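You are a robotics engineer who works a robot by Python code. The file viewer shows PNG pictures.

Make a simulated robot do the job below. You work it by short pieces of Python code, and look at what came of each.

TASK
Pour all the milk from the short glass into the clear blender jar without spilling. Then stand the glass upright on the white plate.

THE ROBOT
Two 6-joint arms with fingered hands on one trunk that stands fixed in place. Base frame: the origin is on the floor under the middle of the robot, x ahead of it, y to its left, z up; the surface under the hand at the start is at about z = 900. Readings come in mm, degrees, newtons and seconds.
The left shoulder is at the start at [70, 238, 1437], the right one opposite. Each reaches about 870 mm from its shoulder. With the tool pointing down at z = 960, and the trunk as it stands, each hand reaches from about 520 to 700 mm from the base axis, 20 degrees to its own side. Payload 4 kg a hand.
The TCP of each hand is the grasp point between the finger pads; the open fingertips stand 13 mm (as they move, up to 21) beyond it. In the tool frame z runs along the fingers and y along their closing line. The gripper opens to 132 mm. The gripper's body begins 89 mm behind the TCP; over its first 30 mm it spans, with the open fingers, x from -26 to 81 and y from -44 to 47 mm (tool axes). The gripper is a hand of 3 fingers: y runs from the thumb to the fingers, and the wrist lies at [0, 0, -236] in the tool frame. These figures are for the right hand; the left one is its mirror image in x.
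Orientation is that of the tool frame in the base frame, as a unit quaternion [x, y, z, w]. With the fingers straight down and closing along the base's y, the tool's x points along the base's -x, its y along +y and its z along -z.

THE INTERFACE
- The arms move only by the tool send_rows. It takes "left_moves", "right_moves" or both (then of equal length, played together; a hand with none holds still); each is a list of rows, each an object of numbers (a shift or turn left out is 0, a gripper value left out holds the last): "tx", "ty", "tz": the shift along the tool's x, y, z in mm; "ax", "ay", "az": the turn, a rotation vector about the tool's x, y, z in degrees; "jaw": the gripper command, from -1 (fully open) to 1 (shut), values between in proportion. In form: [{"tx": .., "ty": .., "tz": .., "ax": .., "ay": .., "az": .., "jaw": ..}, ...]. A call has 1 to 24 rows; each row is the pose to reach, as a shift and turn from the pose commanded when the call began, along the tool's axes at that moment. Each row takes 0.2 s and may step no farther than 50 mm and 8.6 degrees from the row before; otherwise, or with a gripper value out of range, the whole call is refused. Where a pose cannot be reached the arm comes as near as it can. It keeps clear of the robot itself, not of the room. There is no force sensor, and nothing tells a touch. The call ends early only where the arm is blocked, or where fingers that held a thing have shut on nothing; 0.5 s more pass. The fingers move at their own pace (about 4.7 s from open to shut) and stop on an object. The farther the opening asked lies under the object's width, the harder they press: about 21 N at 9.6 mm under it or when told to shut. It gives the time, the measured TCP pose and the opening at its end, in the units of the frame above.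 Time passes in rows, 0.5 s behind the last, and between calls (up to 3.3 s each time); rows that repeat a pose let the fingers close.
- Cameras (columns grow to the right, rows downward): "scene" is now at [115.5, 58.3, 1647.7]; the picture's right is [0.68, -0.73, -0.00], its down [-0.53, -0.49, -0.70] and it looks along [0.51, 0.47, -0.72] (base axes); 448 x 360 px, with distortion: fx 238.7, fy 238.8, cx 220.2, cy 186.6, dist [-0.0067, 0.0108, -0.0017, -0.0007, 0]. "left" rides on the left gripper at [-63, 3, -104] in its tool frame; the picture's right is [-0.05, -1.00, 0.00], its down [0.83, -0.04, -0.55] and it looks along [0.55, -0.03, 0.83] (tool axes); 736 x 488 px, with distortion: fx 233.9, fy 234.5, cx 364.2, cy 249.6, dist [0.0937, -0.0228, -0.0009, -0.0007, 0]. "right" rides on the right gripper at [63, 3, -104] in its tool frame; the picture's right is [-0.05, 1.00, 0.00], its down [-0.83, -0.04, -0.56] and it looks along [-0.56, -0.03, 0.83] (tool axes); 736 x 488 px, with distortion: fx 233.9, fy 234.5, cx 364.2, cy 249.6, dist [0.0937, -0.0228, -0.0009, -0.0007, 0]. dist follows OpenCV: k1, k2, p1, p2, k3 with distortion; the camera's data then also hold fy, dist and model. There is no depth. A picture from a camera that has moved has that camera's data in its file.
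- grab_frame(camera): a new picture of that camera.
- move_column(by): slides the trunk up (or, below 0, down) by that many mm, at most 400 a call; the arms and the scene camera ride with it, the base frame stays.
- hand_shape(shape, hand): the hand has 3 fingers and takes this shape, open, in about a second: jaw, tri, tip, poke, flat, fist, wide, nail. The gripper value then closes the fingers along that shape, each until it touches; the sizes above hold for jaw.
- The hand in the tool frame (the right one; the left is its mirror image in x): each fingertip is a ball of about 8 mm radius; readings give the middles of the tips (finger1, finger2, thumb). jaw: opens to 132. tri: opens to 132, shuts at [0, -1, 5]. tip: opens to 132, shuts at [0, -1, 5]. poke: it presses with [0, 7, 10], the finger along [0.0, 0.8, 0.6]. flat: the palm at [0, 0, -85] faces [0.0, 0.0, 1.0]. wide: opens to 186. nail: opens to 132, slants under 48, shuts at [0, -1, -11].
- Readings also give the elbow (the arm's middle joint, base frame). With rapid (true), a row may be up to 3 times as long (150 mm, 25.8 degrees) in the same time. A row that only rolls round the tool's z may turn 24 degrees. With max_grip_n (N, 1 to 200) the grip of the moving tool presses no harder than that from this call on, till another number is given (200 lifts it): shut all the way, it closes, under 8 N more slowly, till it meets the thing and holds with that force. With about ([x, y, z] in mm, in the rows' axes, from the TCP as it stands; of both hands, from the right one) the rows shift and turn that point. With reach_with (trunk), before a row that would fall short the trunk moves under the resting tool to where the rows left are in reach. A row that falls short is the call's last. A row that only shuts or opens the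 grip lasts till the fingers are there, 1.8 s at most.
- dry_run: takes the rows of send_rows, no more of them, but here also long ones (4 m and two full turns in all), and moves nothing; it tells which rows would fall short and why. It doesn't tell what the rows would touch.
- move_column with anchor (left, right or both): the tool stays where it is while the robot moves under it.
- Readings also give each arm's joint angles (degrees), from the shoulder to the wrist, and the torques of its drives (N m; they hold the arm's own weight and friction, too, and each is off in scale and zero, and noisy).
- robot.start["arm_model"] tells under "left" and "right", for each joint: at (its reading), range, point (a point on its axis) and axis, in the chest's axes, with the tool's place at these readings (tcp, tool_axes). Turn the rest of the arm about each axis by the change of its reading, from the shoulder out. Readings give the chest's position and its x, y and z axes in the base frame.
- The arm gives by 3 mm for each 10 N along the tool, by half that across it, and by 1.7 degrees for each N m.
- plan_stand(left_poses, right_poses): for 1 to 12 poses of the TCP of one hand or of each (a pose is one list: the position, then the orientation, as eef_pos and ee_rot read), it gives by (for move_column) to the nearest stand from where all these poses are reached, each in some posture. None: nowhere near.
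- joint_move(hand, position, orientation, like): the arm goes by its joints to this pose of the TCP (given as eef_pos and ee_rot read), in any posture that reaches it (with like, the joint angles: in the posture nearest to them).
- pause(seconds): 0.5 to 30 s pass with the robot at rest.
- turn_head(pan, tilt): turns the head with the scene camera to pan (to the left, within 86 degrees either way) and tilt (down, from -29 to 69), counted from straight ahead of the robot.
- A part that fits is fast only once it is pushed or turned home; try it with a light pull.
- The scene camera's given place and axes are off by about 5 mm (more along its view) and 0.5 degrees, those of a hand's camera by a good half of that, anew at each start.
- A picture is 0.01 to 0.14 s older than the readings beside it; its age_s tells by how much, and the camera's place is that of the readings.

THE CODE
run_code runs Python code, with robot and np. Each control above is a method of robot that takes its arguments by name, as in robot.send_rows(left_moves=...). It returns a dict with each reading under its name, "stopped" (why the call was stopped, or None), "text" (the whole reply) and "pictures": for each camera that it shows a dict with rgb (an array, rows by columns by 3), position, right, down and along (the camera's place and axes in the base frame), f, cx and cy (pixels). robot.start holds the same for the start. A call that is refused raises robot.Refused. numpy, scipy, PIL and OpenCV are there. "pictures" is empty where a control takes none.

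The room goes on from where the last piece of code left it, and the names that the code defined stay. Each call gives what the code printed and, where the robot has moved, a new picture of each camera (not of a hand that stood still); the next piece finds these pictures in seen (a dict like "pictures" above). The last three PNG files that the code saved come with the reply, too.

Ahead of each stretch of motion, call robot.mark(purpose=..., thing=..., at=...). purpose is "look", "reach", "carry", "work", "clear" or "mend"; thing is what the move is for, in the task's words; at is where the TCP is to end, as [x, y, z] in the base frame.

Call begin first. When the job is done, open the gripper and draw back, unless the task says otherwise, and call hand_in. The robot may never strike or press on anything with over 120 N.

Request:
begin()

```text
The code runs in /workdir/runs/start0.
clock: 0.0
left_eef_pos: [394.8, 483.3, 1367.0]
left_ee_rot: [-0.001, 1.0, 0.0, -0.001]
left_gripper_width: 131.9
left_shape: jaw
left_fingertips: [[-12.0, 74.1, 4.3], [11.5, 74.5, 4.5], [0.7, -75.4, 4.1]]
left_joint angles: [9.0, 115.7, 0.0, 104.8, -63.0, 92.3, -76.7]
left_joint torques: [6.49, 12.41, -0.42, -2.61, 0.08, 0.03, 0.04]
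left_elbow: [76.7, 528.0, 1582.1]
right_eef_pos: [657.0, -236.2, 1160.9]
right_ee_rot: [0.0, 1.0, -0.001, -0.001]
right_gripper_width: 131.7
right_shape: jaw
right_fingertips: [[12.4, 74.7, 4.8], [-12.4, 73.8, 4.9], [-0.5, -74.8, 5.0]]
right_joint angles: [57.3, 0.0, 0.0, 58.4, 0.0, -115.6, -90.0]
right_joint torques: [18.09, -0.85, -1.06, 4.03, -0.2, -0.08, 0.08]
right_elbow: [355.0, -238.9, 1289.7]
trunk travel left (down, up): [-882.0, 58.0]
chest position: [3.5, 2.4, 1436.9]
chest axes: [[1.0, 0.0, -0.0027], [0.0, 1.0, -0.0011], [0.0027, 0.0011, 1.0]]
head pan, tilt: [42.8, 45.7]
at 0 s; pictures: scene, right, left
```

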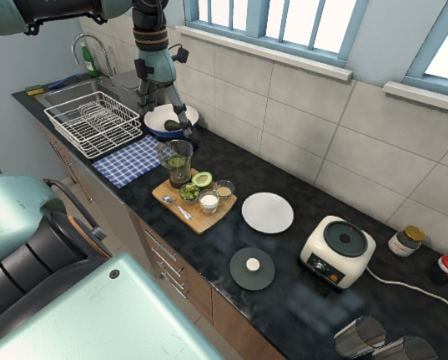

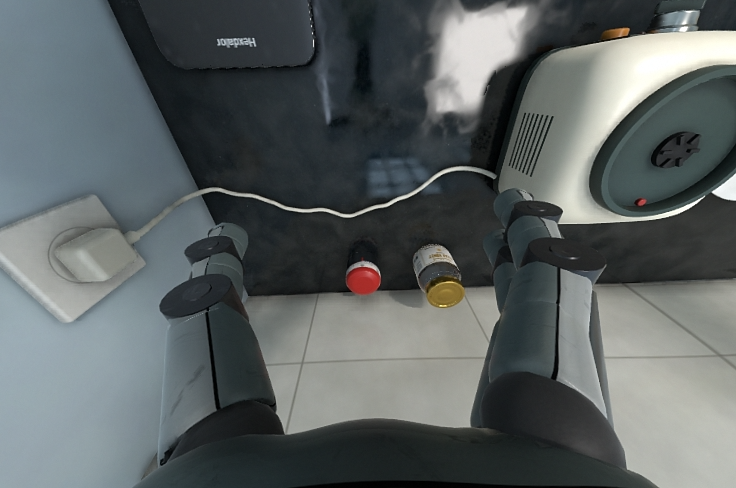

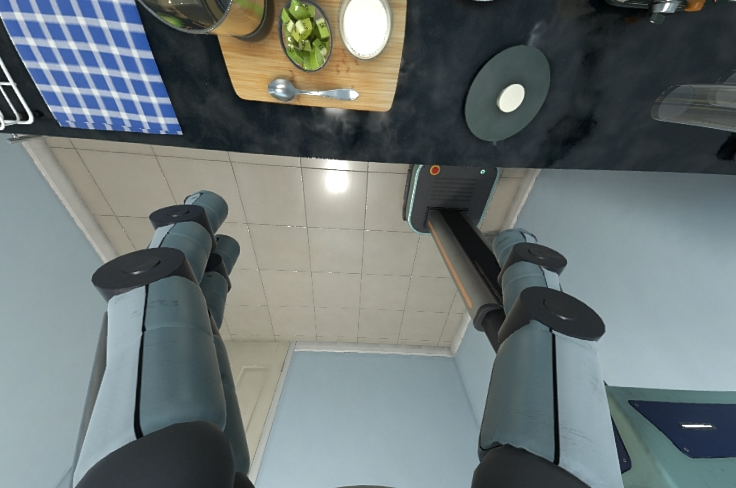

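```python
import cv2, json
from PIL import Image
S=robot.start
print(S.keys())
for k,v in S['pictures'].items():
    print(k,{a:(b if a!='rgb' else b.shape) for a,b in v.items()})
print(json.dumps(S['arm_model'],default=lambda x: np.array(x).tolist()))
def crop(p,box,s,name):
    im=Image.fromarray(p['rgb']).crop(box)
    im=im.resize((int(im.width*s),int(im.height*s)),Image.BICUBIC); im.save(name)
crop(S['pictures']['scene'],(135,120,305,255),6,'a.png')
crop(S['pictures']['left'],(130,0,430,140),4,'b.png')
```

```text
dict_keys(['stopped', 'text', 'clock', 'left_eef_pos', 'left_ee_rot', 'left_gripper_width', 'left_shape', 'left_fingertips', 'left_joint angles', 'left_joint torques', 'left_elbow', 'right_eef_pos', 'right_ee_rot', 'right_gripper_width', 'right_shape', 'right_fingertips', 'right_joint angles', 'right_joint torques', 'right_elbow', 'trunk travel left (down, up)', 'chest position', 'chest axes', 'head pan, tilt', 'pictures', 'arm_model'])
scene {'position': array([ 115.5,   58.3, 1647.7]), 'right': array([ 0.6796, -0.7336, -0.0011]), 'down': array([-0.5274, -0.4875, -0.6959]), 'along': array([ 0.51  ,  0.4734, -0.7182]), 'f': 238.7, 'cx': 220.2, 'cy': 186.6, 'fy': 238.8, 'dist': array([-0.0067,  0.0108, -0.0017, -0.0007,  0.    ]), 'model': 'radial', 'age_s': 0.093, 'rgb': (360, 448, 3)}
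right {'position': array([ 595.2, -232.9, 1264.7]), 'right': array([ 0.0507,  0.9987, -0.0016]), 'down': array([ 0.831 , -0.0414,  0.5548]), 'along': array([ 0.554 , -0.0294, -0.832 ]), 'f': 233.9, 'cx': 364.2, 'cy': 249.6, 'fy': 234.5, 'dist': array([ 0.0937, -0.0228, -0.0009, -0.0007,  0.    ]), 'model': 'radial', 'age_s': 0.099, 'rgb': (488, 736, 3)}
left {'position': array([ 457. ,  483.8, 1471.2]), 'right': array([ 5.190e-02, -9.987e-01,  1.000e-04]), 'down': array([-0.8306, -0.0431,  0.5553]), 'along': array([-0.5545, -0.0289, -0.8317]), 'f': 233.9, 'cx': 364.2, 'cy': 249.6, 'fy': 234.5, 'dist': array([ 0.0937, -0.0228, -0.0009, -0.0007,  0.    ]), 'model': 'radial', 'age_s': 0.092, 'rgb': (488, 736, 3)}
{"left": {"at": [8.97, 115.72, 0.0, 104.84, -63.01, 92.26, -76.66], "range": [[-66.0, 170.0], [-23.0, 147.0], [0.0, 0.0], [2.0, 144.0], [-164.0, 164.0], [-115.0, 115.0], [-172.0, 172.0]], "point": [[66.1, 166.3, 0.8], [66.1, 236.1, 0.9], [59.5, 322.7, 42.2], [73.6, 524.8, 143.3], [177.3, 527.5, 161.3], [385.8, 478.0, 170.6], [386.0, 478.1, 115.6]], "axis": [[0.0, -1.0, -0.0011], [0.9873, -0.0002, 0.1587], [0.0, 0.0, 0.0], [0.143, 0.4349, -0.8891], [-0.972, 0.2308, -0.0434], [0.2309, 0.973, 0.0026], [-0.0045, -0.0016, 1.0]], "slides": [false, false, false, false, false, false, false], "tcp": [386.8, 478.4, -65.7], "tool_axes": [[-1.0, 0.0002, -0.0045], [0.0002, 1.0, 0.0016], [0.0045, 0.0016, -1.0]]}, "right": {"at": [57.26, 0.0, 0.0, 58.43, -0.02, -115.6, -90.03], "range": [[-66.0, 170.0], [-23.0, 147.0], [0.0, 0.0], [2.0, 144.0], [-164.0, 164.0], [-115.0, 115.0], [-172.0, 172.0]], "point": [[66.1, -169.4, 0.4], [66.1, -239.2, 0.4], [147.1, -239.1, -51.4], [352.3, -239.0, -147.0], [456.2, -239.0, -129.9], [649.3, -239.1, -36.4], [649.5, -239.1, -91.4]], "axis": [[0.0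, -1.0, -0.0011], [-0.5385, 0.0009, -0.8426], [0.0, 0.0, 0.0], [0.0001, -1.0, -0.0011], [0.9, -0.0004, 0.4359], [-0.0001, -1.0, -0.0007], [0.0044, 0.0007, -1.0]], "slides": [false, false, false, false, false, false, false], "tcp": [650.3, -239.0, -272.8], "tool_axes": [[-1.0, -0.0003, -0.0044], [-0.0003, 1.0, 0.0007], [0.0044, 0.0007, -1.0]]}}
at 0 s; pictures: a.png, b.png
```

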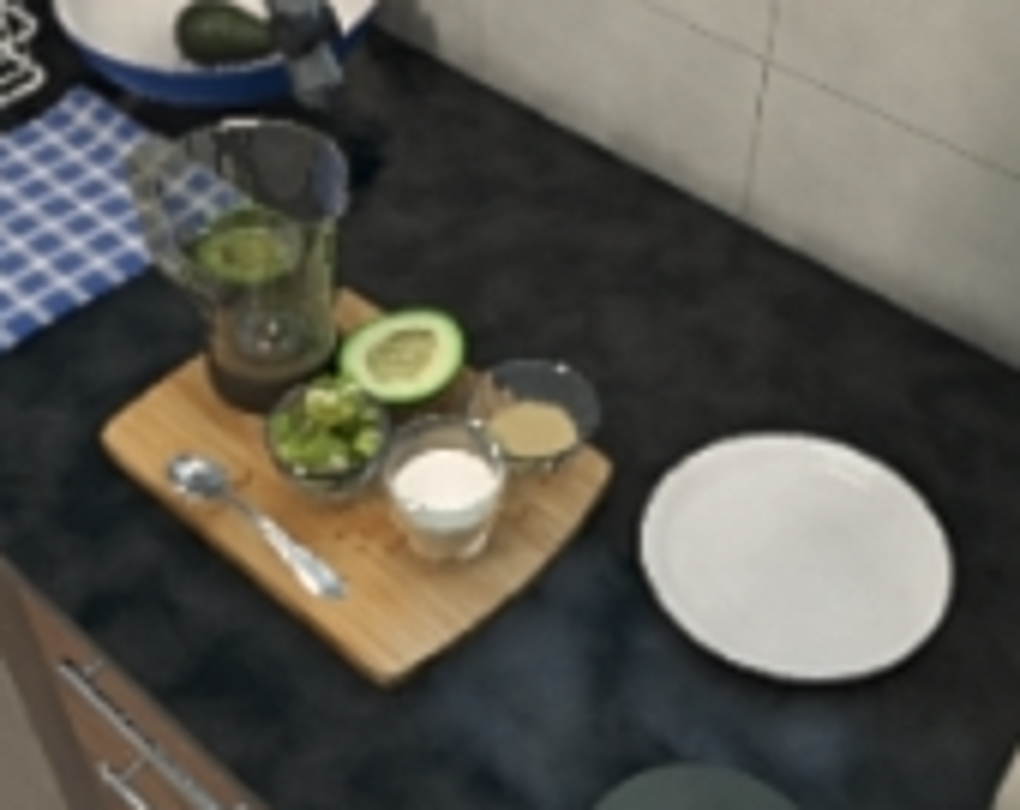

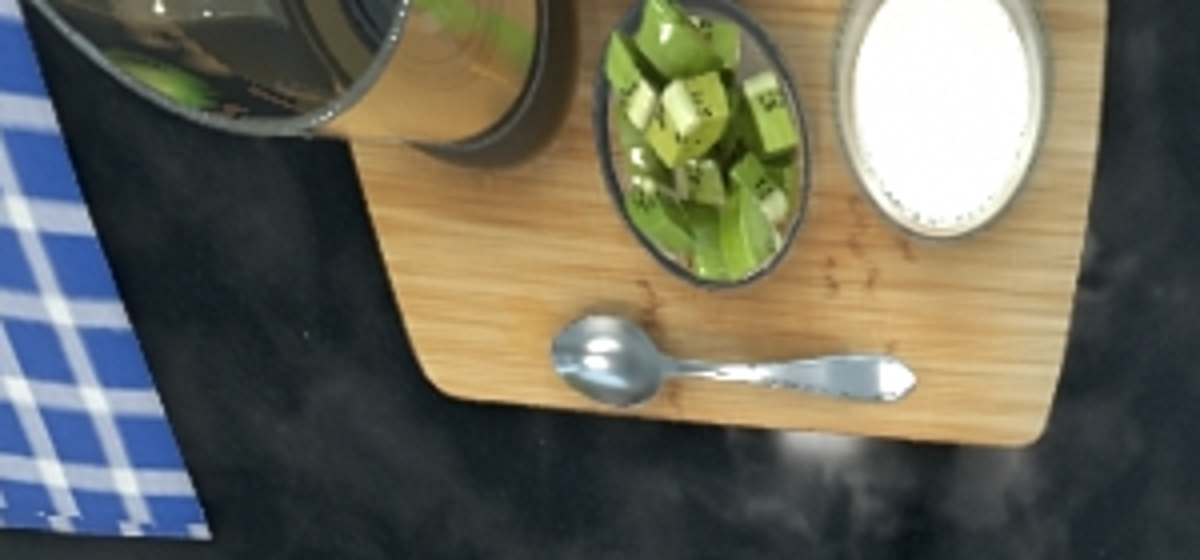

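```python
from scipy.spatial.transform import Rotation as Ro
from scipy.optimize import least_squares
np.set_printoptions(precision=1,suppress=True,linewidth=160)
def KM(p): return np.array([[p['f'],0,p['cx']],[0,p['fy'],p['cy']],[0,0,1.]])
def RM(p): return np.array([p['right'],p['down'],p['along']])
def ray(p,uv):
    n=cv2.undistortPointsIter(np.array([[uv]],float),KM(p),np.array(p['dist']),None,None,(3,100,1e-9))[0,0]
    d=RM(p).T@np.array([n[0],n[1],1]); return np.array(p['position']),d/np.linalg.norm(d)
def onz(p,uv,z):
    o,d=ray(p,uv); return o+d*(z-o[2])/d[2]
def proj(p,X):
    X=np.atleast_2d(X).astype(float); c=(X-p['position'])@RM(p).T
    return cv2.projectPoints(c,np.zeros(3),np.zeros(3),KM(p),np.array(p['dist']))[0][:,0]
def tri(*obs):
    A=np.zeros((3,3));b=np.zeros(3);L=[]
    for p,uv in obs:
        o,d=ray(p,uv);M=np.eye(3)-np.outer(d,d);A+=M;b+=M@o;L.append((M,o))
    X=np.linalg.solve(A,b); return X,[round(float(np.linalg.norm(M@(X-o))),1) for M,o in L]
sc=S['pictures']['scene'];lf=S['pictures']['left'];rt=S['pictures']['right']
A=lambda x,y:(135+(x+.5)/6-.5,120+(y+.5)/6-.5)
B=lambda x,y:(130+(x+.5)/4-.5,(y+.5)/4-.5)
print('spoon bowl',tri((sc,A(198,475)),(lf,B(607,360))))
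print('spoon end',tri((sc,A(340,595)),(lf,B(915,380))))
print('corner FR',tri((sc,A(388,682)),(lf,B(1040,440))))
print('corner FL',tri((sc,A(102,437)),(lf,B(437,392))))
print('milk',tri((sc,A(446,479)),(lf,B(942,95))))
print('knob',tri((sc,(253,264)),(lf,(511,97))))
print('cloth',tri((sc,(119,188)),(lf,(182,134))))
for z in (900,915): print('plate',[onz(sc,A(*q),z) for q in [(641,540),(952,575),(770,432),(820,682)]])
```

```text
spoon bowl (array([439.5, 642.2, 922.1]), [4.7, 4.7])
spoon end (array([439.6, 498.3, 921.5]), [6.8, 6.8])
corner FR (array([418.9, 434.7, 913.6]), [6.4, 6.4])
corner FL (array([420.7, 729. , 910.1]), [4.3, 4.3])
milk (array([526.8, 489.8, 966.2]), [6.5, 6.5])
knob (array([446.3, 216.4, 937.2]), [6.1, 6.1])
cloth (array([345.3, 871.6, 892.8]), [3.1, 3.1])
plate [array([610.2, 402.2, 900. ]), array([725.1, 234.8, 900. ]), array([748.6, 396.8, 900. ]), array([598.7, 251.5, 900. ])]
plate [array([600.3, 395.3, 915. ]), array([712.9, 231.3, 915. ]), array([735.9, 390. , 915. ]), array([589. , 247.6, 915. ])]
at 0 s; pictures: none, as the robot has not moved
```

```python
from PIL import ImageDraw
def gcrop(p,box,s,name,curves=(),step=10,rgb=None,gamma=1):
    a=(p['rgb'] if rgb is None else rgb)
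    a=(255*(np.clip(a,0,255)/255.)**gamma).astype(np.uint8)
    im=Image.fromarray(a).crop(box)
    im=im.resize((int(im.width*s),int(im.height*s)),Image.LANCZOS); d=ImageDraw.Draw(im)
    T=lambda u,v:((u+.5-box[0])*s-.5,(v+.5-box[1])*s-.5)
    for u in range((box[0]//step+1)*step,box[2],step):
        x,_=T(u,0); d.line([(x,0),(x,8)],fill='yellow'); d.text((x+2,8),str(u),fill='yellow')
    for v in range((box[1]//step+1)*step,box[3],step):
        _,y=T(0,v); d.line([(0,y),(8,y)],fill='yellow'); d.text((10,y-5),str(v),fill='yellow')
    for c in curves:
        for u,v in proj(p,c):
            x,y=T(u,v); d.ellipse([x-1.2,y-1.2,x+1.2,y+1.2],fill='red')
    im.save(name)
fs=[robot.grab_frame(camera='scene')['pictures']['scene'] for i in range(6)]
print([f['position'] for f in fs])
avg=np.mean([f['rgb'].astype(float) for f in fs],0)
gcrop(sc,(148,132,244,238),10,'a.png',rgb=avg,gamma=.8)
gcrop(lf,(130,0,410,120),5,'b.png')
gcrop(sc,(0,0,448,360),3,'c.png',rgb=avg,step=50,gamma=.8)
```

```text
[array([ 115.5,   58.3, 1647.7]), array([ 115.5,   58.3, 1647.7]), array([ 115.5,   58.3, 1647.7]), array([ 115.5,   58.3, 1647.7]), array([ 115.5,   58.3, 1647.7]), array([ 115.5,   58.3, 1647.7])]
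at 0 s; pictures: a.png, b.png, c.png
```

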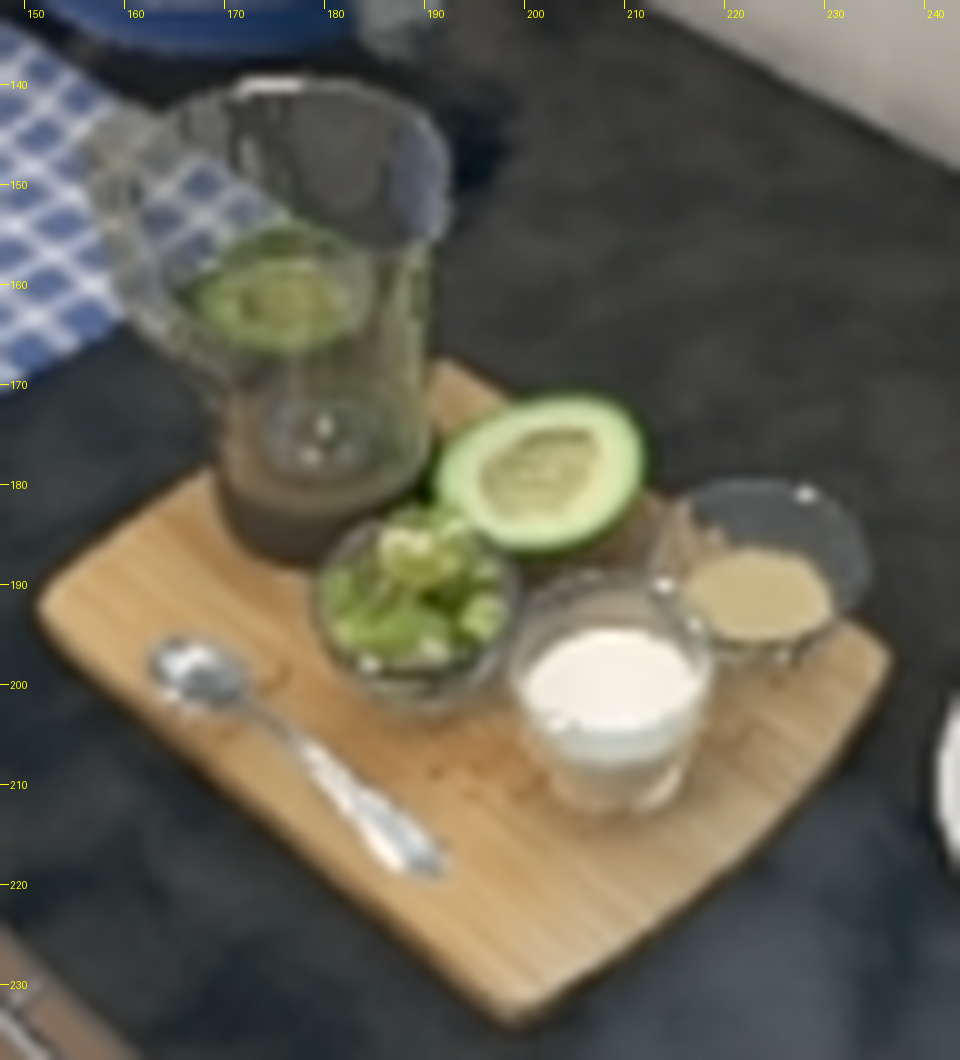

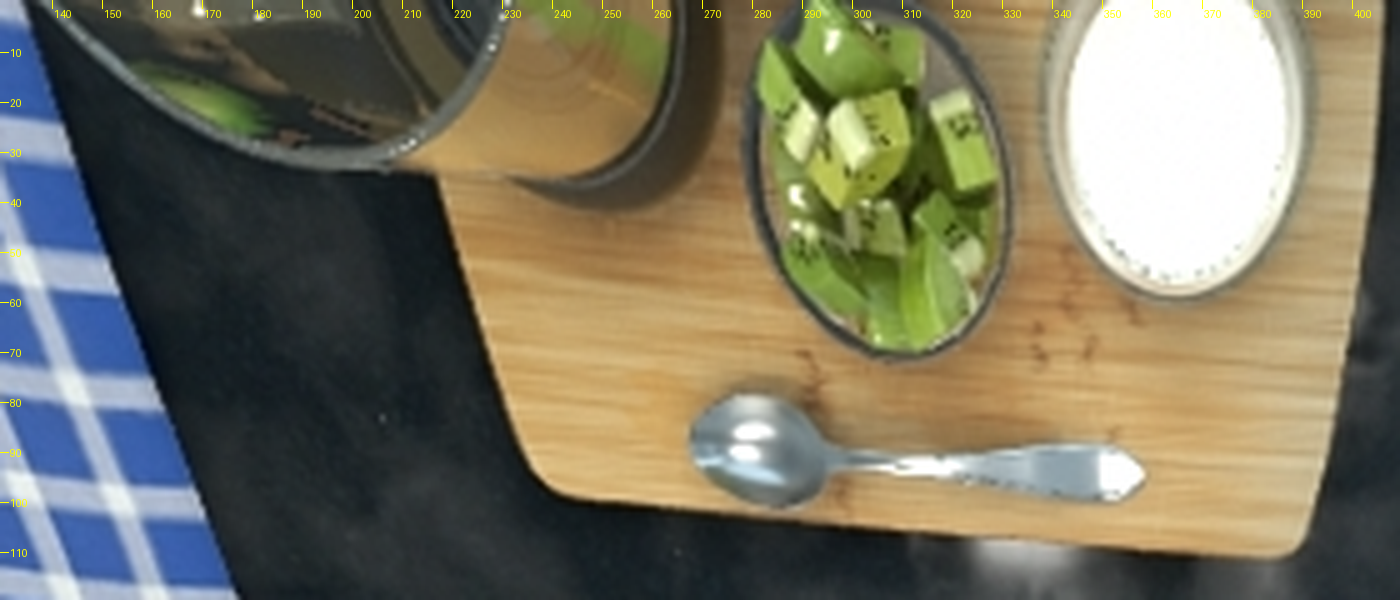

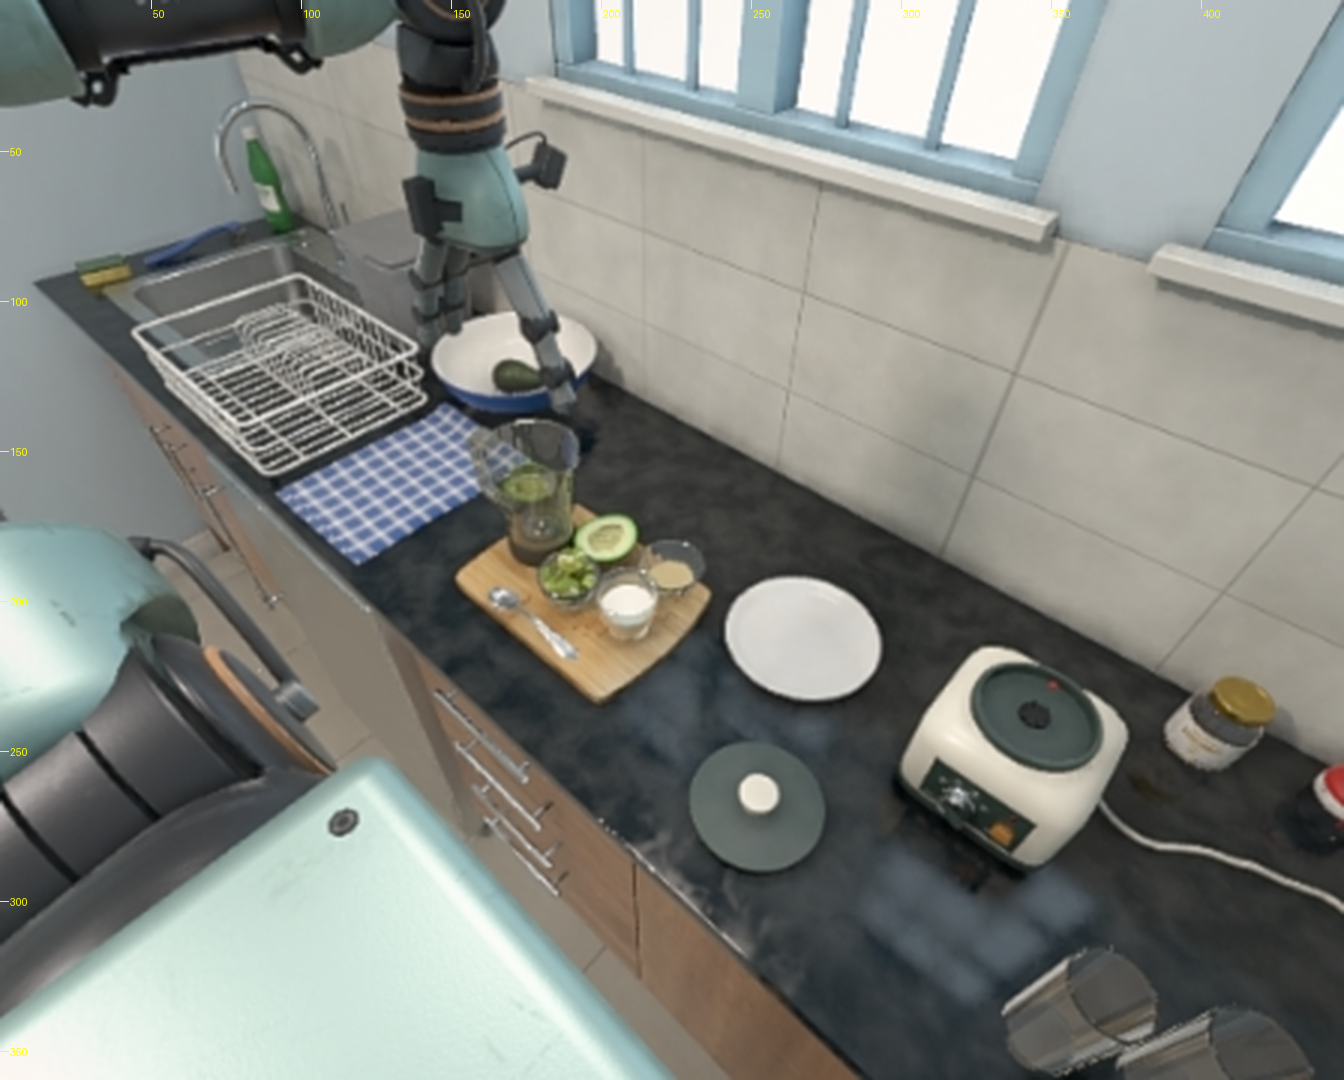

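```python
def G(box,s): return lambda x,y:(box[0]+(x+.5)/s-.5,box[1]+(y+.5)/s-.5)
a=G((148,132),10); b=G((130,0),5)
def rotcam(p,rv,dp=(0,0,0)):
    q=dict(p);R=Ro.from_rotvec(rv,degrees=True)
    for k in('right','down','along'): q[k]=R.apply(p[k])
    q['position']=p['position']+np.array(dp);return q
pairs=[(a(198,672),b(757,450)),(a(443,870),b(1143,474)),(A(388,682),B(1040,440)),(A(102,437),B(437,392)),((253,264),(511,97)),((119,188),(182,134))]
def res(x):
    s2=rotcam(sc,x[:3],x[3:6]);l2=rotcam(lf,x[6:9],x[9:]);r=[]
    for u,v in pairs:
        o,d=ray(s2,u);o2,d2=ray(l2,v);n=np.cross(d,d2);r.append((o-o2)@n/np.linalg.norm(n)/2)
    return np.r_[r,x[:3]/.3,x[3:6]/3,x[6:9]/.18,x[9:]/1.8]
x=least_squares(res,np.zeros(12)).x;print(np.round(x,2).tolist(),res(x)[:6])
s2=rotcam(sc,x[:3],x[3:6]);l2=rotcam(lf,x[6:9],x[9:])
def circ(c,n=60):
    t=np.linspace(0,2*np.pi,n,endpoint=False);return np.c_[c[0]+c[3]*np.cos(t),c[1]+c[3]*np.sin(t),np.full(n,c[2])]
def fitc(obs,c0):
    def f(c): return [np.linalg.norm(onz(p,uv,c[2])[:2]-c[:2])-c[3] for p,L in obs for uv in L]
    r=least_squares(f,c0);return r.x,np.round(np.std(r.fun),2)
m=lambda g,L:[g(*q) for q in L]
print('glass',fitc([(s2,m(a,[(510,660),(710,650),(610,572),(610,735),(540,600),(680,595)])),(l2,m(b,[(1042,110),(1312,110),(1175,300),(1060,0),(1290,0),(1085,245),(1270,240)]))],[527,490,1000,40]))
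print('milk',fitc([(s2,m(a,[(522,695),(700,690),(615,628),(612,765)])),(l2,m(b,[(1068,130),(1288,130),(1175,285),(1097,0),(1257,0)]))],[527,490,970,40]))
print('kiwi',fitc([(s2,m(a,[(312,600),(520,590),(420,510),(415,680)])),(l2,m(b,[(743,140),(1015,210),(900,362),(800,5),(920,5),(800,300)]))],[510,580,970,40]))
print('jar',fitc([(s2,m(a,[(275,80),(450,175),(400,105),(150,130),(135,180),(400,255),(300,275)])),(l2,m(b,[(55,25),(170,115),(330,168),(420,145),(480,85),(515,10)]))],[540,700,1100,60]))
for u,v in pairs: print(tri((s2,u),(l2,v)))
for z in (960,970,980): print('honey',onz(s2,a(762,565),z))
print('glass base',onz(s2,a(615,812),915))
AM=S['arm_model']['left']
def chest(r): return np.array(r['chest position']),np.array(r['chest axes']).T
def fk(q,r=S):
    R=np.eye(3);t=np.zeros(3);pts=[]
    for i in range(7):
        p=np.array(AM['point'][i]);pts.append(R@p+t)
        if i==2: continue
        ax=np.array(AM['axis'][i]);Ri=Ro.from_rotvec(ax/np.linalg.norm(ax)*np.radians(q[i]-AM['at'][i])).as_matrix()
        t=R@(p-Ri@p)+t;R=R@Ri
    cp,cR=chest(r)
    return cp+cR@(R@np.array(AM['tcp'])+t),cR@R@np.array(AM['tool_axes']).T,np.array(pts)@cR.T+cp
print(fk(S['left_joint angles']))
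```

```text
[-0.01, -0.43, -0.16, 2.85, -1.57, 1.58, 0.03, 0.09, -0.05, -1.03, 0.56, -0.57] [ 0.   0.2  0.8 -0.2  0.2 -0.4]
glass (array([526.8, 487.2, 991.2,  38.6]), np.float64(1.06))
milk (array([527.3, 487.1, 966.6,  34.1]), np.float64(0.94))
kiwi (array([509.5, 576.8, 972.1,  41.6]), np.float64(2.07))
jar (array([ 553.1,  682.2, 1094.6,   63. ]), np.float64(2.19))
(array([441.6, 636.5, 935.3]), [0.0, 0.0])
(array([443.5, 495.3, 931.4]), [0.2, 0.2])
(array([422. , 433.1, 922. ]), [0.8, 0.8])
(array([423.1, 719. , 926.6]), [0.2, 0.2])
(array([449.1, 216.3, 942.1]), [0.2, 0.2])
(array([349.7, 856. , 912.1]), [0.4, 0.4])
honey [620.6 496.  960. ]
honey [613.3 489.6 970. ]
honey [606.  483.2 980. ]
glass base [515.2 477.  915. ]
(array([ 390.1,  480.9, 1369.8]), array([[-1.,  0.,  0.],
       [ 0.,  1.,  0.],
       [-0.,  0., -1.]]), array([[  69.6,  168.7, 1437.3],
       [  69.6,  238.5, 1437.4],
       [  63.1,  325.2, 1478.6],
       [  77.4,  527.4, 1579.3],
       [ 181.2,  530.2, 1597.1],
       [ 389.7,  480.8, 1606.1],
       [ 389.8,  480.8, 1551.1]]))
at 0 s; pictures: none, as the robot has not moved
```

```python
Z=np.array([0,0,1.])
def hv(a): a=np.radians(a);return np.array([np.cos(a),np.sin(a),0])
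def Rg(psi,th):
    t=np.radians(th);z=hv(psi)*np.cos(t)-Z*np.sin(t);y=hv(psi+90);return np.c_[np.cross(y,z),y,z]
rng=np.array(AM['range']);idx=[0,1,3,4,5,6]
def ik(P,R,q0,r=S):
    def f(x):
        q=np.zeros(7);q[idx]=x;p,Rr,_=fk(q,r)
        return np.r_[p-P,200*Ro.from_matrix(Rr@R.T).as_rotvec()]
    s=least_squares(f,np.clip(np.array(q0,float)[idx],rng[idx,0]+.01,rng[idx,1]-.01),bounds=(rng[idx,0],rng[idx,1]))
    q=np.zeros(7);q[idx]=s.x;return q,round(float(np.linalg.norm(s.fun)),1)
def allik(P,R,n=30):
    out=[];g=np.random.default_rng(0)
    for i in range(n):
        q,e=ik(P,R,g.uniform(rng[:,0],rng[:,1]))
        if e<1 and not any(np.abs(q-o).max()<2 for o in out): out.append(q)
    return out
Pg=np.array([527,487,958.]);TH=18
sols=allik(Pg,Rg(50,TH))
for q in sols: print(q,fk(q)[2][[3,5]].tolist())
jar=np.array([553,682,1095.])
for q0 in sols:
  for Pd in (90,105,120):
    print('pour dir',Pd);q=q0;phi=38
    R0=Rg(Pd-phi,TH);lip=R0.T@(38*hv(Pd)+30*Z)
    q,e=ik(Pg+[0,0,190],Rg(50,TH),q);print(' up',q,e)
    for al in (0,20,40,60,80,100,115):
        R=Ro.from_rotvec(hv(Pd+90)*al,degrees=True).as_matrix()@R0
        L=jar-12*hv(Pd)+Z*np.interp(al,[0,35,90],[90,72,25])
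        q,e=ik(L-R@lip,R,q);print(' ',al,q,e)
  for ps in (50,30,10): print('plate',ps,*ik(np.array([660,318,950.]),Rg(ps,TH),q0))
```

```text
[ -3.7  11.2   0.   82.2 115.5  47.2  -1.1] [[79.2612348550898, 300.77618130840784, 1121.5904971518721], [382.58948688571274, 314.8070553587667, 1031.037139221469]]
pour dir 90
 up [ -3.8  21.4   0.  116.  141.8  70.  -30.4] 0.0
  0 [ -0.3  46.2   0.   99.2 160.4  62.6 -17. ] 0.0
  20 [  4.8  41.9   0.   99.1 164.   68.4 -13.4] 45.2
  40 [ 12.5  35.7   0.   96.5 164.   75.8 -10.9] 97.5
  60 [ 21.   30.9   0.   90.9 164.   82.6  -8.1] 150.5
  80 [ 37.4  27.    0.   74.1 164.   91.5 -10.5] 204.9
  100 [ 87.6  32.9   0.    2.  164.   83.2 -28.9] 221.6
  115 [ 90.   34.6   0.    2.  164.   87.2 -27.5] 257.8
pour dir 105
 up [ -3.8  21.4   0.  116.  141.8  70.  -30.4] 0.0
  0 [ 14.2  31.9   0.   88.8 145.7  72.5 -20.8] 0.0
  20 [ 17.2  36.3   0.   91.8 164.   79.4 -16.3] 14.3
  40 [ 23.5  32.4   0.   88.  164.   83.8  -9.7] 65.2
  60 [ 27.5  30.    0.   84.2 164.   85.2  -0.9] 118.6
  80 [-39.9 111.3   0.   75.1 150.2 -23.2 145.5] 0.0
  100 [-33.3 100.6   0.   70.5 164.  -33.6 134.9] 25.4
  115 [ 36.3  59.9   0.   32.4 100.5 -78.8 144. ] 0.0
pour dir 120
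 up [ -3.8  21.4   0.  116.  141.8  70.  -30.4] 0.0
  0 [ 28.4  23.4   0.   71.7 131.9  79.4 -15.9] 0.0
  20 [ 28.7  29.7   0.   79.7 155.3  85.2 -12.7] 0.0
  40 [ 31.9  31.2   0.   78.9 164.   87.7  -4. ] 33.9
  60 [ 34.   29.6   0.   76.3 164.   86.7   7.1] 87.8
  80 [ 26.4  30.6   0.   82.  164.   78.   26.5] 141.7
  100 [-36.6 103.9   0.   73.9 164.  -21.7 148.5] 9.2
  115 [-25.3  90.1   0.   70.2 164.  -30.5 144.9] 21.0
plate 50 [26.2 -9.3  0.  41.7 88.1 53.9 14. ] 0.0
plate 30 [12.5 -3.8  0.  62.9 96.9 30.7 -1.6] 0.0
plate 10 [  7.1   5.1   0.   69.6 127.5   9.2 -30.1] 0.0
at 0 s; pictures: none, as the robot has not moved
```

```python
AP=np.array(AM['point']);AX=np.array(AM['axis']);AX[2]=[0,0,1];AX/=np.linalg.norm(AX,axis=1)[:,None];AT=np.array(AM['at'])
def rod(k,a):
    K=np.array([[0,-k[2],k[1]],[k[2],0,-k[0]],[-k[1],k[0],0]]);return np.eye(3)+np.sin(a)*K+(1-np.cos(a))*K@K
def fkj(q,r):
    cp,cR=chest(r);R=cR.copy();t=cp.copy();ps=[];axs=[]
    for i in idx:
        ps.append(R@AP[i]+t);axs.append(R@AX[i]);Ri=rod(AX[i],np.radians(q[i]-AT[i]));t=R@(AP[i]-Ri@AP[i])+t;R=R@Ri
    P=R@np.array(AM['tcp'])+t;ps=np.array(ps);axs=np.array(axs)
    return P,R@np.array(AM['tool_axes']).T,np.r_[np.cross(axs,P-ps).T,200*axs.T],ps
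def ik2(P,R,q0,r=S,n=25):
    q=np.array(q0,float)
    for i in range(n):
        p,Rr,J,_=fkj(q,r);e=np.r_[P-p,200*cv2.Rodrigues(R@Rr.T)[0][:,0]]
        if np.linalg.norm(e)<.3:break
        d=np.degrees(J.T@np.linalg.solve(J@J.T+100*np.eye(6),e));q[idx]+=d*min(1,30/np.abs(d).max())
    return q,np.linalg.norm(e)
def canon(q):
    q=q.copy()
    if q[5]<0: q[5]*=-1;q[4]+=180;q[6]+=180
    q[[4,6]]=(q[[4,6]]+180)%360-180;return q
def marg(q): return min((q-rng[:,0])[idx].min(),(rng[:,1]-q)[idx].min())
def pourpose(Pd,phi,al,TH=18):
    R0=Rg(Pd-phi,TH);lip=R0.T@(38*hv(Pd)+30*Z);R=rod(hv(Pd+90),np.radians(al))@R0
    L=jar-12*hv(Pd)+Z*np.interp(al,[0,35,90],[90,72,25]);return L-R@lip,R
for phi in (-50,-35,0,35,50):
    print('phi',phi)
    for al in (0,35,65,90,115):
        s=''
        for hd in range(0,181,15):
            q,e=ik2(*pourpose(hd+phi,phi,al),[10,35,0,85,140,70,-10]);q=canon(q)
            if e<1 and marg(q)>4: s+=f' {hd}:({q[1]:.0f},{q[3]:.0f},{q[4]:.0f},{q[5]:.0f},{q[6]:.0f})'
        print('  ',al,s)
```

```text
phi -50
   0  0:(81,64,21,30,152) 75:(38,93,149,81,-14) 90:(27,80,135,90,-14) 105:(21,58,124,96,-6)
   35  90:(30,71,149,106,-45) 105:(25,47,141,107,-33)
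   65  15:(72,90,-150,66,-95) 75:(31,57,153,108,-77) 90:(27,28,146,105,-62)
   90  45:(32,59,151,100,-115) 60:(28,34,142,100,-102)
   115  0:(40,82,158,80,-150) 15:(32,70,144,87,-146) 30:(27,50,134,93,-137)
phi -35
   0  75:(36,93,147,82,-16) 90:(25,78,132,89,-14) 105:(20,55,123,95,-4)
   35  45:(74,99,-150,74,-41) 90:(31,70,157,108,-40) 105:(26,47,148,108,-28)
   65  0:(110,81,-100,38,-98) 15:(62,83,-147,85,-105) 90:(30,15,157,102,-54)
   90  45:(32,27,154,101,-108)
   115  0:(31,56,147,94,-153) 15:(27,24,137,93,-138)
phi 0
   0  60:(44,100,157,71,-15) 75:(30,89,141,80,-18) 90:(22,71,128,87,-13) 105:(18,40,120,91,1)
   35  45:(80,98,-133,66,-29) 60:(56,95,-156,90,-31) 105:(28,53,159,103,-12)
   65  0:(55,52,-138,101,-121) 15:(56,59,-137,102,-102) 30:(54,62,-138,103,-84) 45:(52,63,-143,105,-68) 60:(48,61,-149,106,-54) 75:(44,57,-156,107,-41)
   90  180:(45,22,-152,82,48)
   115  150:(55,22,-111,84,8) 165:(61,50,-96,70,36) 180:(66,64,-99,57,62)
phi 35
   0  60:(38,95,153,69,-20) 75:(27,81,138,77,-19) 90:(21,60,126,83,-11)
   35  60:(58,97,-157,74,-10) 105:(27,56,155,91,5)
   65  0:(58,33,-112,99,-109) 15:(115,56,-2,55,-111) 30:(109,69,-24,41,-84) 45:(73,77,-98,62,-37) 60:(68,82,-115,65,-15) 75:(60,83,-133,74,0) 90:(51,79,-150,82,11)
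   90  45:(57,38,-104,90,-56) 60:(63,56,-94,75,-33) 75:(66,67,-98,63,-10) 90:(65,74,-111,59,14) 105:(61,78,-128,63,34) 120:(54,77,-146,70,49) 180:(32,32,159,82,93)
   115  75:(61,39,-78,75,-28) 90:(71,62,-65,48,-8) 105:(80,75,-71,25,20) 120:(81,84,-120,24,77) 135:(69,88,-147,44,97)
phi 50
   0  60:(36,92,152,67,-21) 75:(26,78,137,75,-19) 90:(21,55,125,81,-9)
   35  45:(81,100,-149,43,8) 105:(25,53,147,85,13)
   65  0:(63,41,-84,88,-102) 15:(74,63,-64,61,-83) 60:(75,90,-125,43,10) 75:(60,90,-147,61,20) 135:(28,35,150,81,54)
   90  30:(63,44,-76,76,-64) 45:(72,64,-64,50,-46) 60:(80,77,-70,29,-20) 75:(77,85,-113,28,29) 90:(66,88,-142,45,51) 150:(31,53,153,81,82) 165:(27,11,136,74,101)
   115  45:(59,23,-73,82,-54) 60:(70,58,-44,47,-39) 75:(83,75,-11,17,-47) 150:(36,77,154,75,106) 165:(29,61,141,81,113) 180:(25,32,129,83,127)
at 0 s; pictures: none, as the robot has not moved
```

```python
for phi in (-55,-62):
    print('phi',phi)
    for al in (0,35,50,65,90,112):
        s=''
        for Pd in range(-40,50,10):
            q,e=ik2(*pourpose(Pd,phi,al,15),[10,35,0,85,140,70,-10]);q=canon(q)
            if e<1 and marg(q)>4: s+=f' {Pd}:({q[3]:.0f},{q[4]:.0f},{q[5]:.0f},{q[6]:.0f})'
        print('  ',al,s)
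P1=Pg-110*hv(50);P1[2]=1085;R1=Rg(50,16)
q1,e=ik2(P1,R1,sols[0]);print(P1,q1,e,allik(P1,R1))
q0=np.array(S['left_joint angles'])
for t in np.linspace(0,1,11):
    p,R,pts=fk(q0+(q1-q0)*t);print(round(t,1),p,R[:,2],pts[3],pts[5])
```

```text
phi -55
   0  10:(98,155,72,-8) 20:(92,145,80,-13) 30:(84,136,85,-13) 40:(73,128,91,-10)
   35  20:(88,159,98,-51) 30:(78,149,102,-49) 40:(66,141,105,-43)
   50  -20:(97,-159,66,-59) 20:(78,156,103,-66) 30:(68,148,106,-61) 40:(53,143,108,-54)
   65  -40:(93,-150,48,-74) 10:(75,158,102,-84) 20:(65,150,105,-79) 30:(50,145,107,-72) 40:(25,140,104,-59)
   90  -10:(70,153,96,-115) 0:(59,146,99,-109) 10:(43,140,101,-101)
   112  -40:(81,155,82,-143) -30:(73,146,87,-140) -20:(62,138,91,-135) -10:(46,132,94,-128)
phi -62
   0  0:(98,158,69,-5) 10:(94,149,77,-11) 20:(87,139,84,-13) 30:(77,131,89,-11) 40:(64,124,94,-7)
   35  10:(90,158,94,-52) 20:(81,148,99,-50) 30:(70,140,102,-46) 40:(55,134,105,-39)
   50  10:(82,154,98,-68) 20:(72,146,102,-64) 30:(59,139,105,-58) 40:(40,135,106,-49)
   65  0:(81,156,96,-86) 10:(72,148,101,-82) 20:(59,141,104,-76) 30:(41,136,105,-67)
   90  -20:(80,154,88,-115) -10:(71,145,93,-111) 0:(59,138,97,-106) 10:(41,133,99,-98)
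   112  -40:(84,151,77,-137) -30:(76,142,83,-135) -20:(65,134,88,-131) -10:(51,127,92,-125) 0:(23,121,92,-112)
[ 456.3  402.7 1085. ] [-18.8  -2.9   0.  118.9 115.2  54.7 -25.2] 0.1679827981310923 [array([-18.9,  -2.9,   0. , 118.9, -64.8, -54.7, 154.9]), array([-18.8,  -2.9,   0. , 118.9, 115.2,  54.7, -25.2])]
0.0 [ 390.1  480.9 1369.8] [ 0.  0. -1.] [  77.4  527.4 1579.3] [ 389.7  480.8 1606.1]
0.1 [ 383.3  375.4 1331.8] [-0.1 -0.5 -0.9] [  91.1  549.8 1516.8] [ 402.   492.1 1536.4]
0.2 [ 372.3  290.1 1348.8] [-0.2 -0.9 -0.5] [  98.8  558.9 1450.2] [ 408.1  491.9 1466.4]
0.3 [ 367.7  247.9 1399.8] [-0.2 -1.   0. ] [ 100.2  554.3 1382.6] [ 408.   480.8 1399. ]
0.4 [ 375.5  256.8 1454.3] [-0.1 -0.9  0.5] [  95.1  536.3 1317.5] [ 402.1  459.9 1336.6]
0.5 [ 395.1  307.8 1483.2] [ 0.  -0.5  0.9] [  84.2  505.5 1258. ] [ 391.3  430.7 1281.4]
0.6 [ 420.3  379.1 1466.8] [ 0.2 -0.1  1. ] [  68.7  463.3 1206.9] [ 376.8  395.1 1235.1]
0.7 [ 443.1  443.2 1401.6] [0.4 0.4 0.9] [  49.9  411.6 1166.5] [ 360.1  355.1 1198.7]
0.8 [ 457.   475.4 1299.9] [0.5 0.7 0.5] [  30.   352.4 1138.8] [ 342.5  312.6 1172.6]
0.9 [ 460.3  461.8 1185.5] [0.6 0.8 0.1] [  10.8  288.4 1124.7] [ 325.5  269.8 1156.7]
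1.0 [ 456.3  402.6 1085.1] [ 0.6  0.7 -0.3] [  -5.5  222.2 1124.7] [ 310.3  228.6 1150.3]
at 0 s; pictures: none, as the robot has not moved
```

```python
def show(r):
    for k in ('stopped','clock','left_eef_pos','left_ee_rot','left_gripper_width','left_fingertips','left_joint angles','left_joint torques','left_elbow','chest position'): print(k,np.array(r.get(k)).tolist())
robot.mark(purpose='reach',thing='short glass of milk',at=P1.tolist())
try:
    r=robot.joint_move(hand='left',position=P1.tolist(),orientation=Ro.from_matrix(R1).as_quat().tolist(),like=q1.tolist())
    print(r['text'])
except robot.Refused as e: print('refused',e)
```

```text
clock: 6.3
left_eef_pos: [457.5, 404.4, 1086.2]
left_ee_rot: [-0.335, 0.724, 0.255, 0.547]
left_gripper_width: 131.9
left_shape: jaw
left_fingertips: [[-12.0, 74.1, 4.3], [11.5, 74.5, 4.5], [0.7, -75.4, 4.1]]
left_joint angles: [-19.4, -2.6, 0.0, 119.6, 115.3, 54.7, -25.3]
left_joint torques: [2.75, 0.42, -0.64, 6.6, -0.54, -0.22, 0.02]
left_elbow: [-5.7, 221.0, 1123.0]
right_eef_pos: [656.8, -238.1, 1159.8]
right_ee_rot: [0.0, 1.0, -0.001, -0.001]
right_gripper_width: 131.7
right_shape: jaw
right_fingertips: [[12.4, 74.7, 4.8], [-12.4, 73.8, 4.9], [-0.5, -74.8, 5.0]]
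right_joint angles: [57.5, 0.0, 0.0, 58.1, -0.1, -115.6, -90.0]
right_joint torques: [18.3, -1.38, -1.05, 4.48, -0.28, -0.17, 0.15]
right_elbow: [355.0, -238.9, 1289.7]
trunk travel left (down, up): [-882.0, 58.0]
chest position: [4.3, 1.0, 1436.0]
chest axes: [[1.0, 0.0, -0.0024], [0.0, 1.0, 0.0], [0.0024, 0.0, 1.0]]
head pan, tilt: [42.8, 45.7]
at 6 s; pictures: scene, left
```

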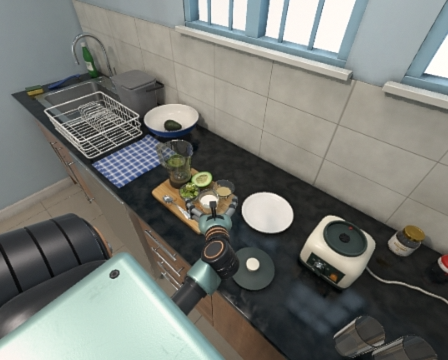

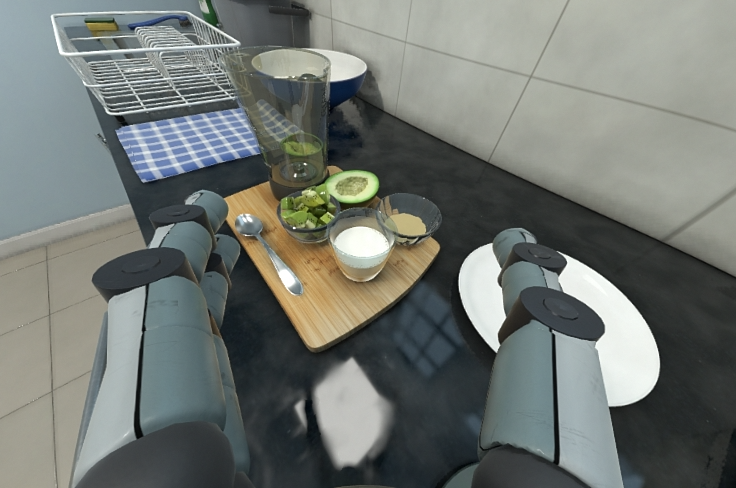

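```python
r1=r;l1=seen['left'];s1=seen['scene']
gcrop(l1,(220,165,450,360),5,'a.png')
gcrop(l1,(205,30,355,130),8,'b.png',curves=[circ([553,682,1095,63])])
gcrop(l1,(440,215,680,420),4,'c.png',step=20)
print(l1['position'])
```

```text
[ 401.8  341.4 1173.7]
at 6 s; pictures: a.png, b.png, c.png
```

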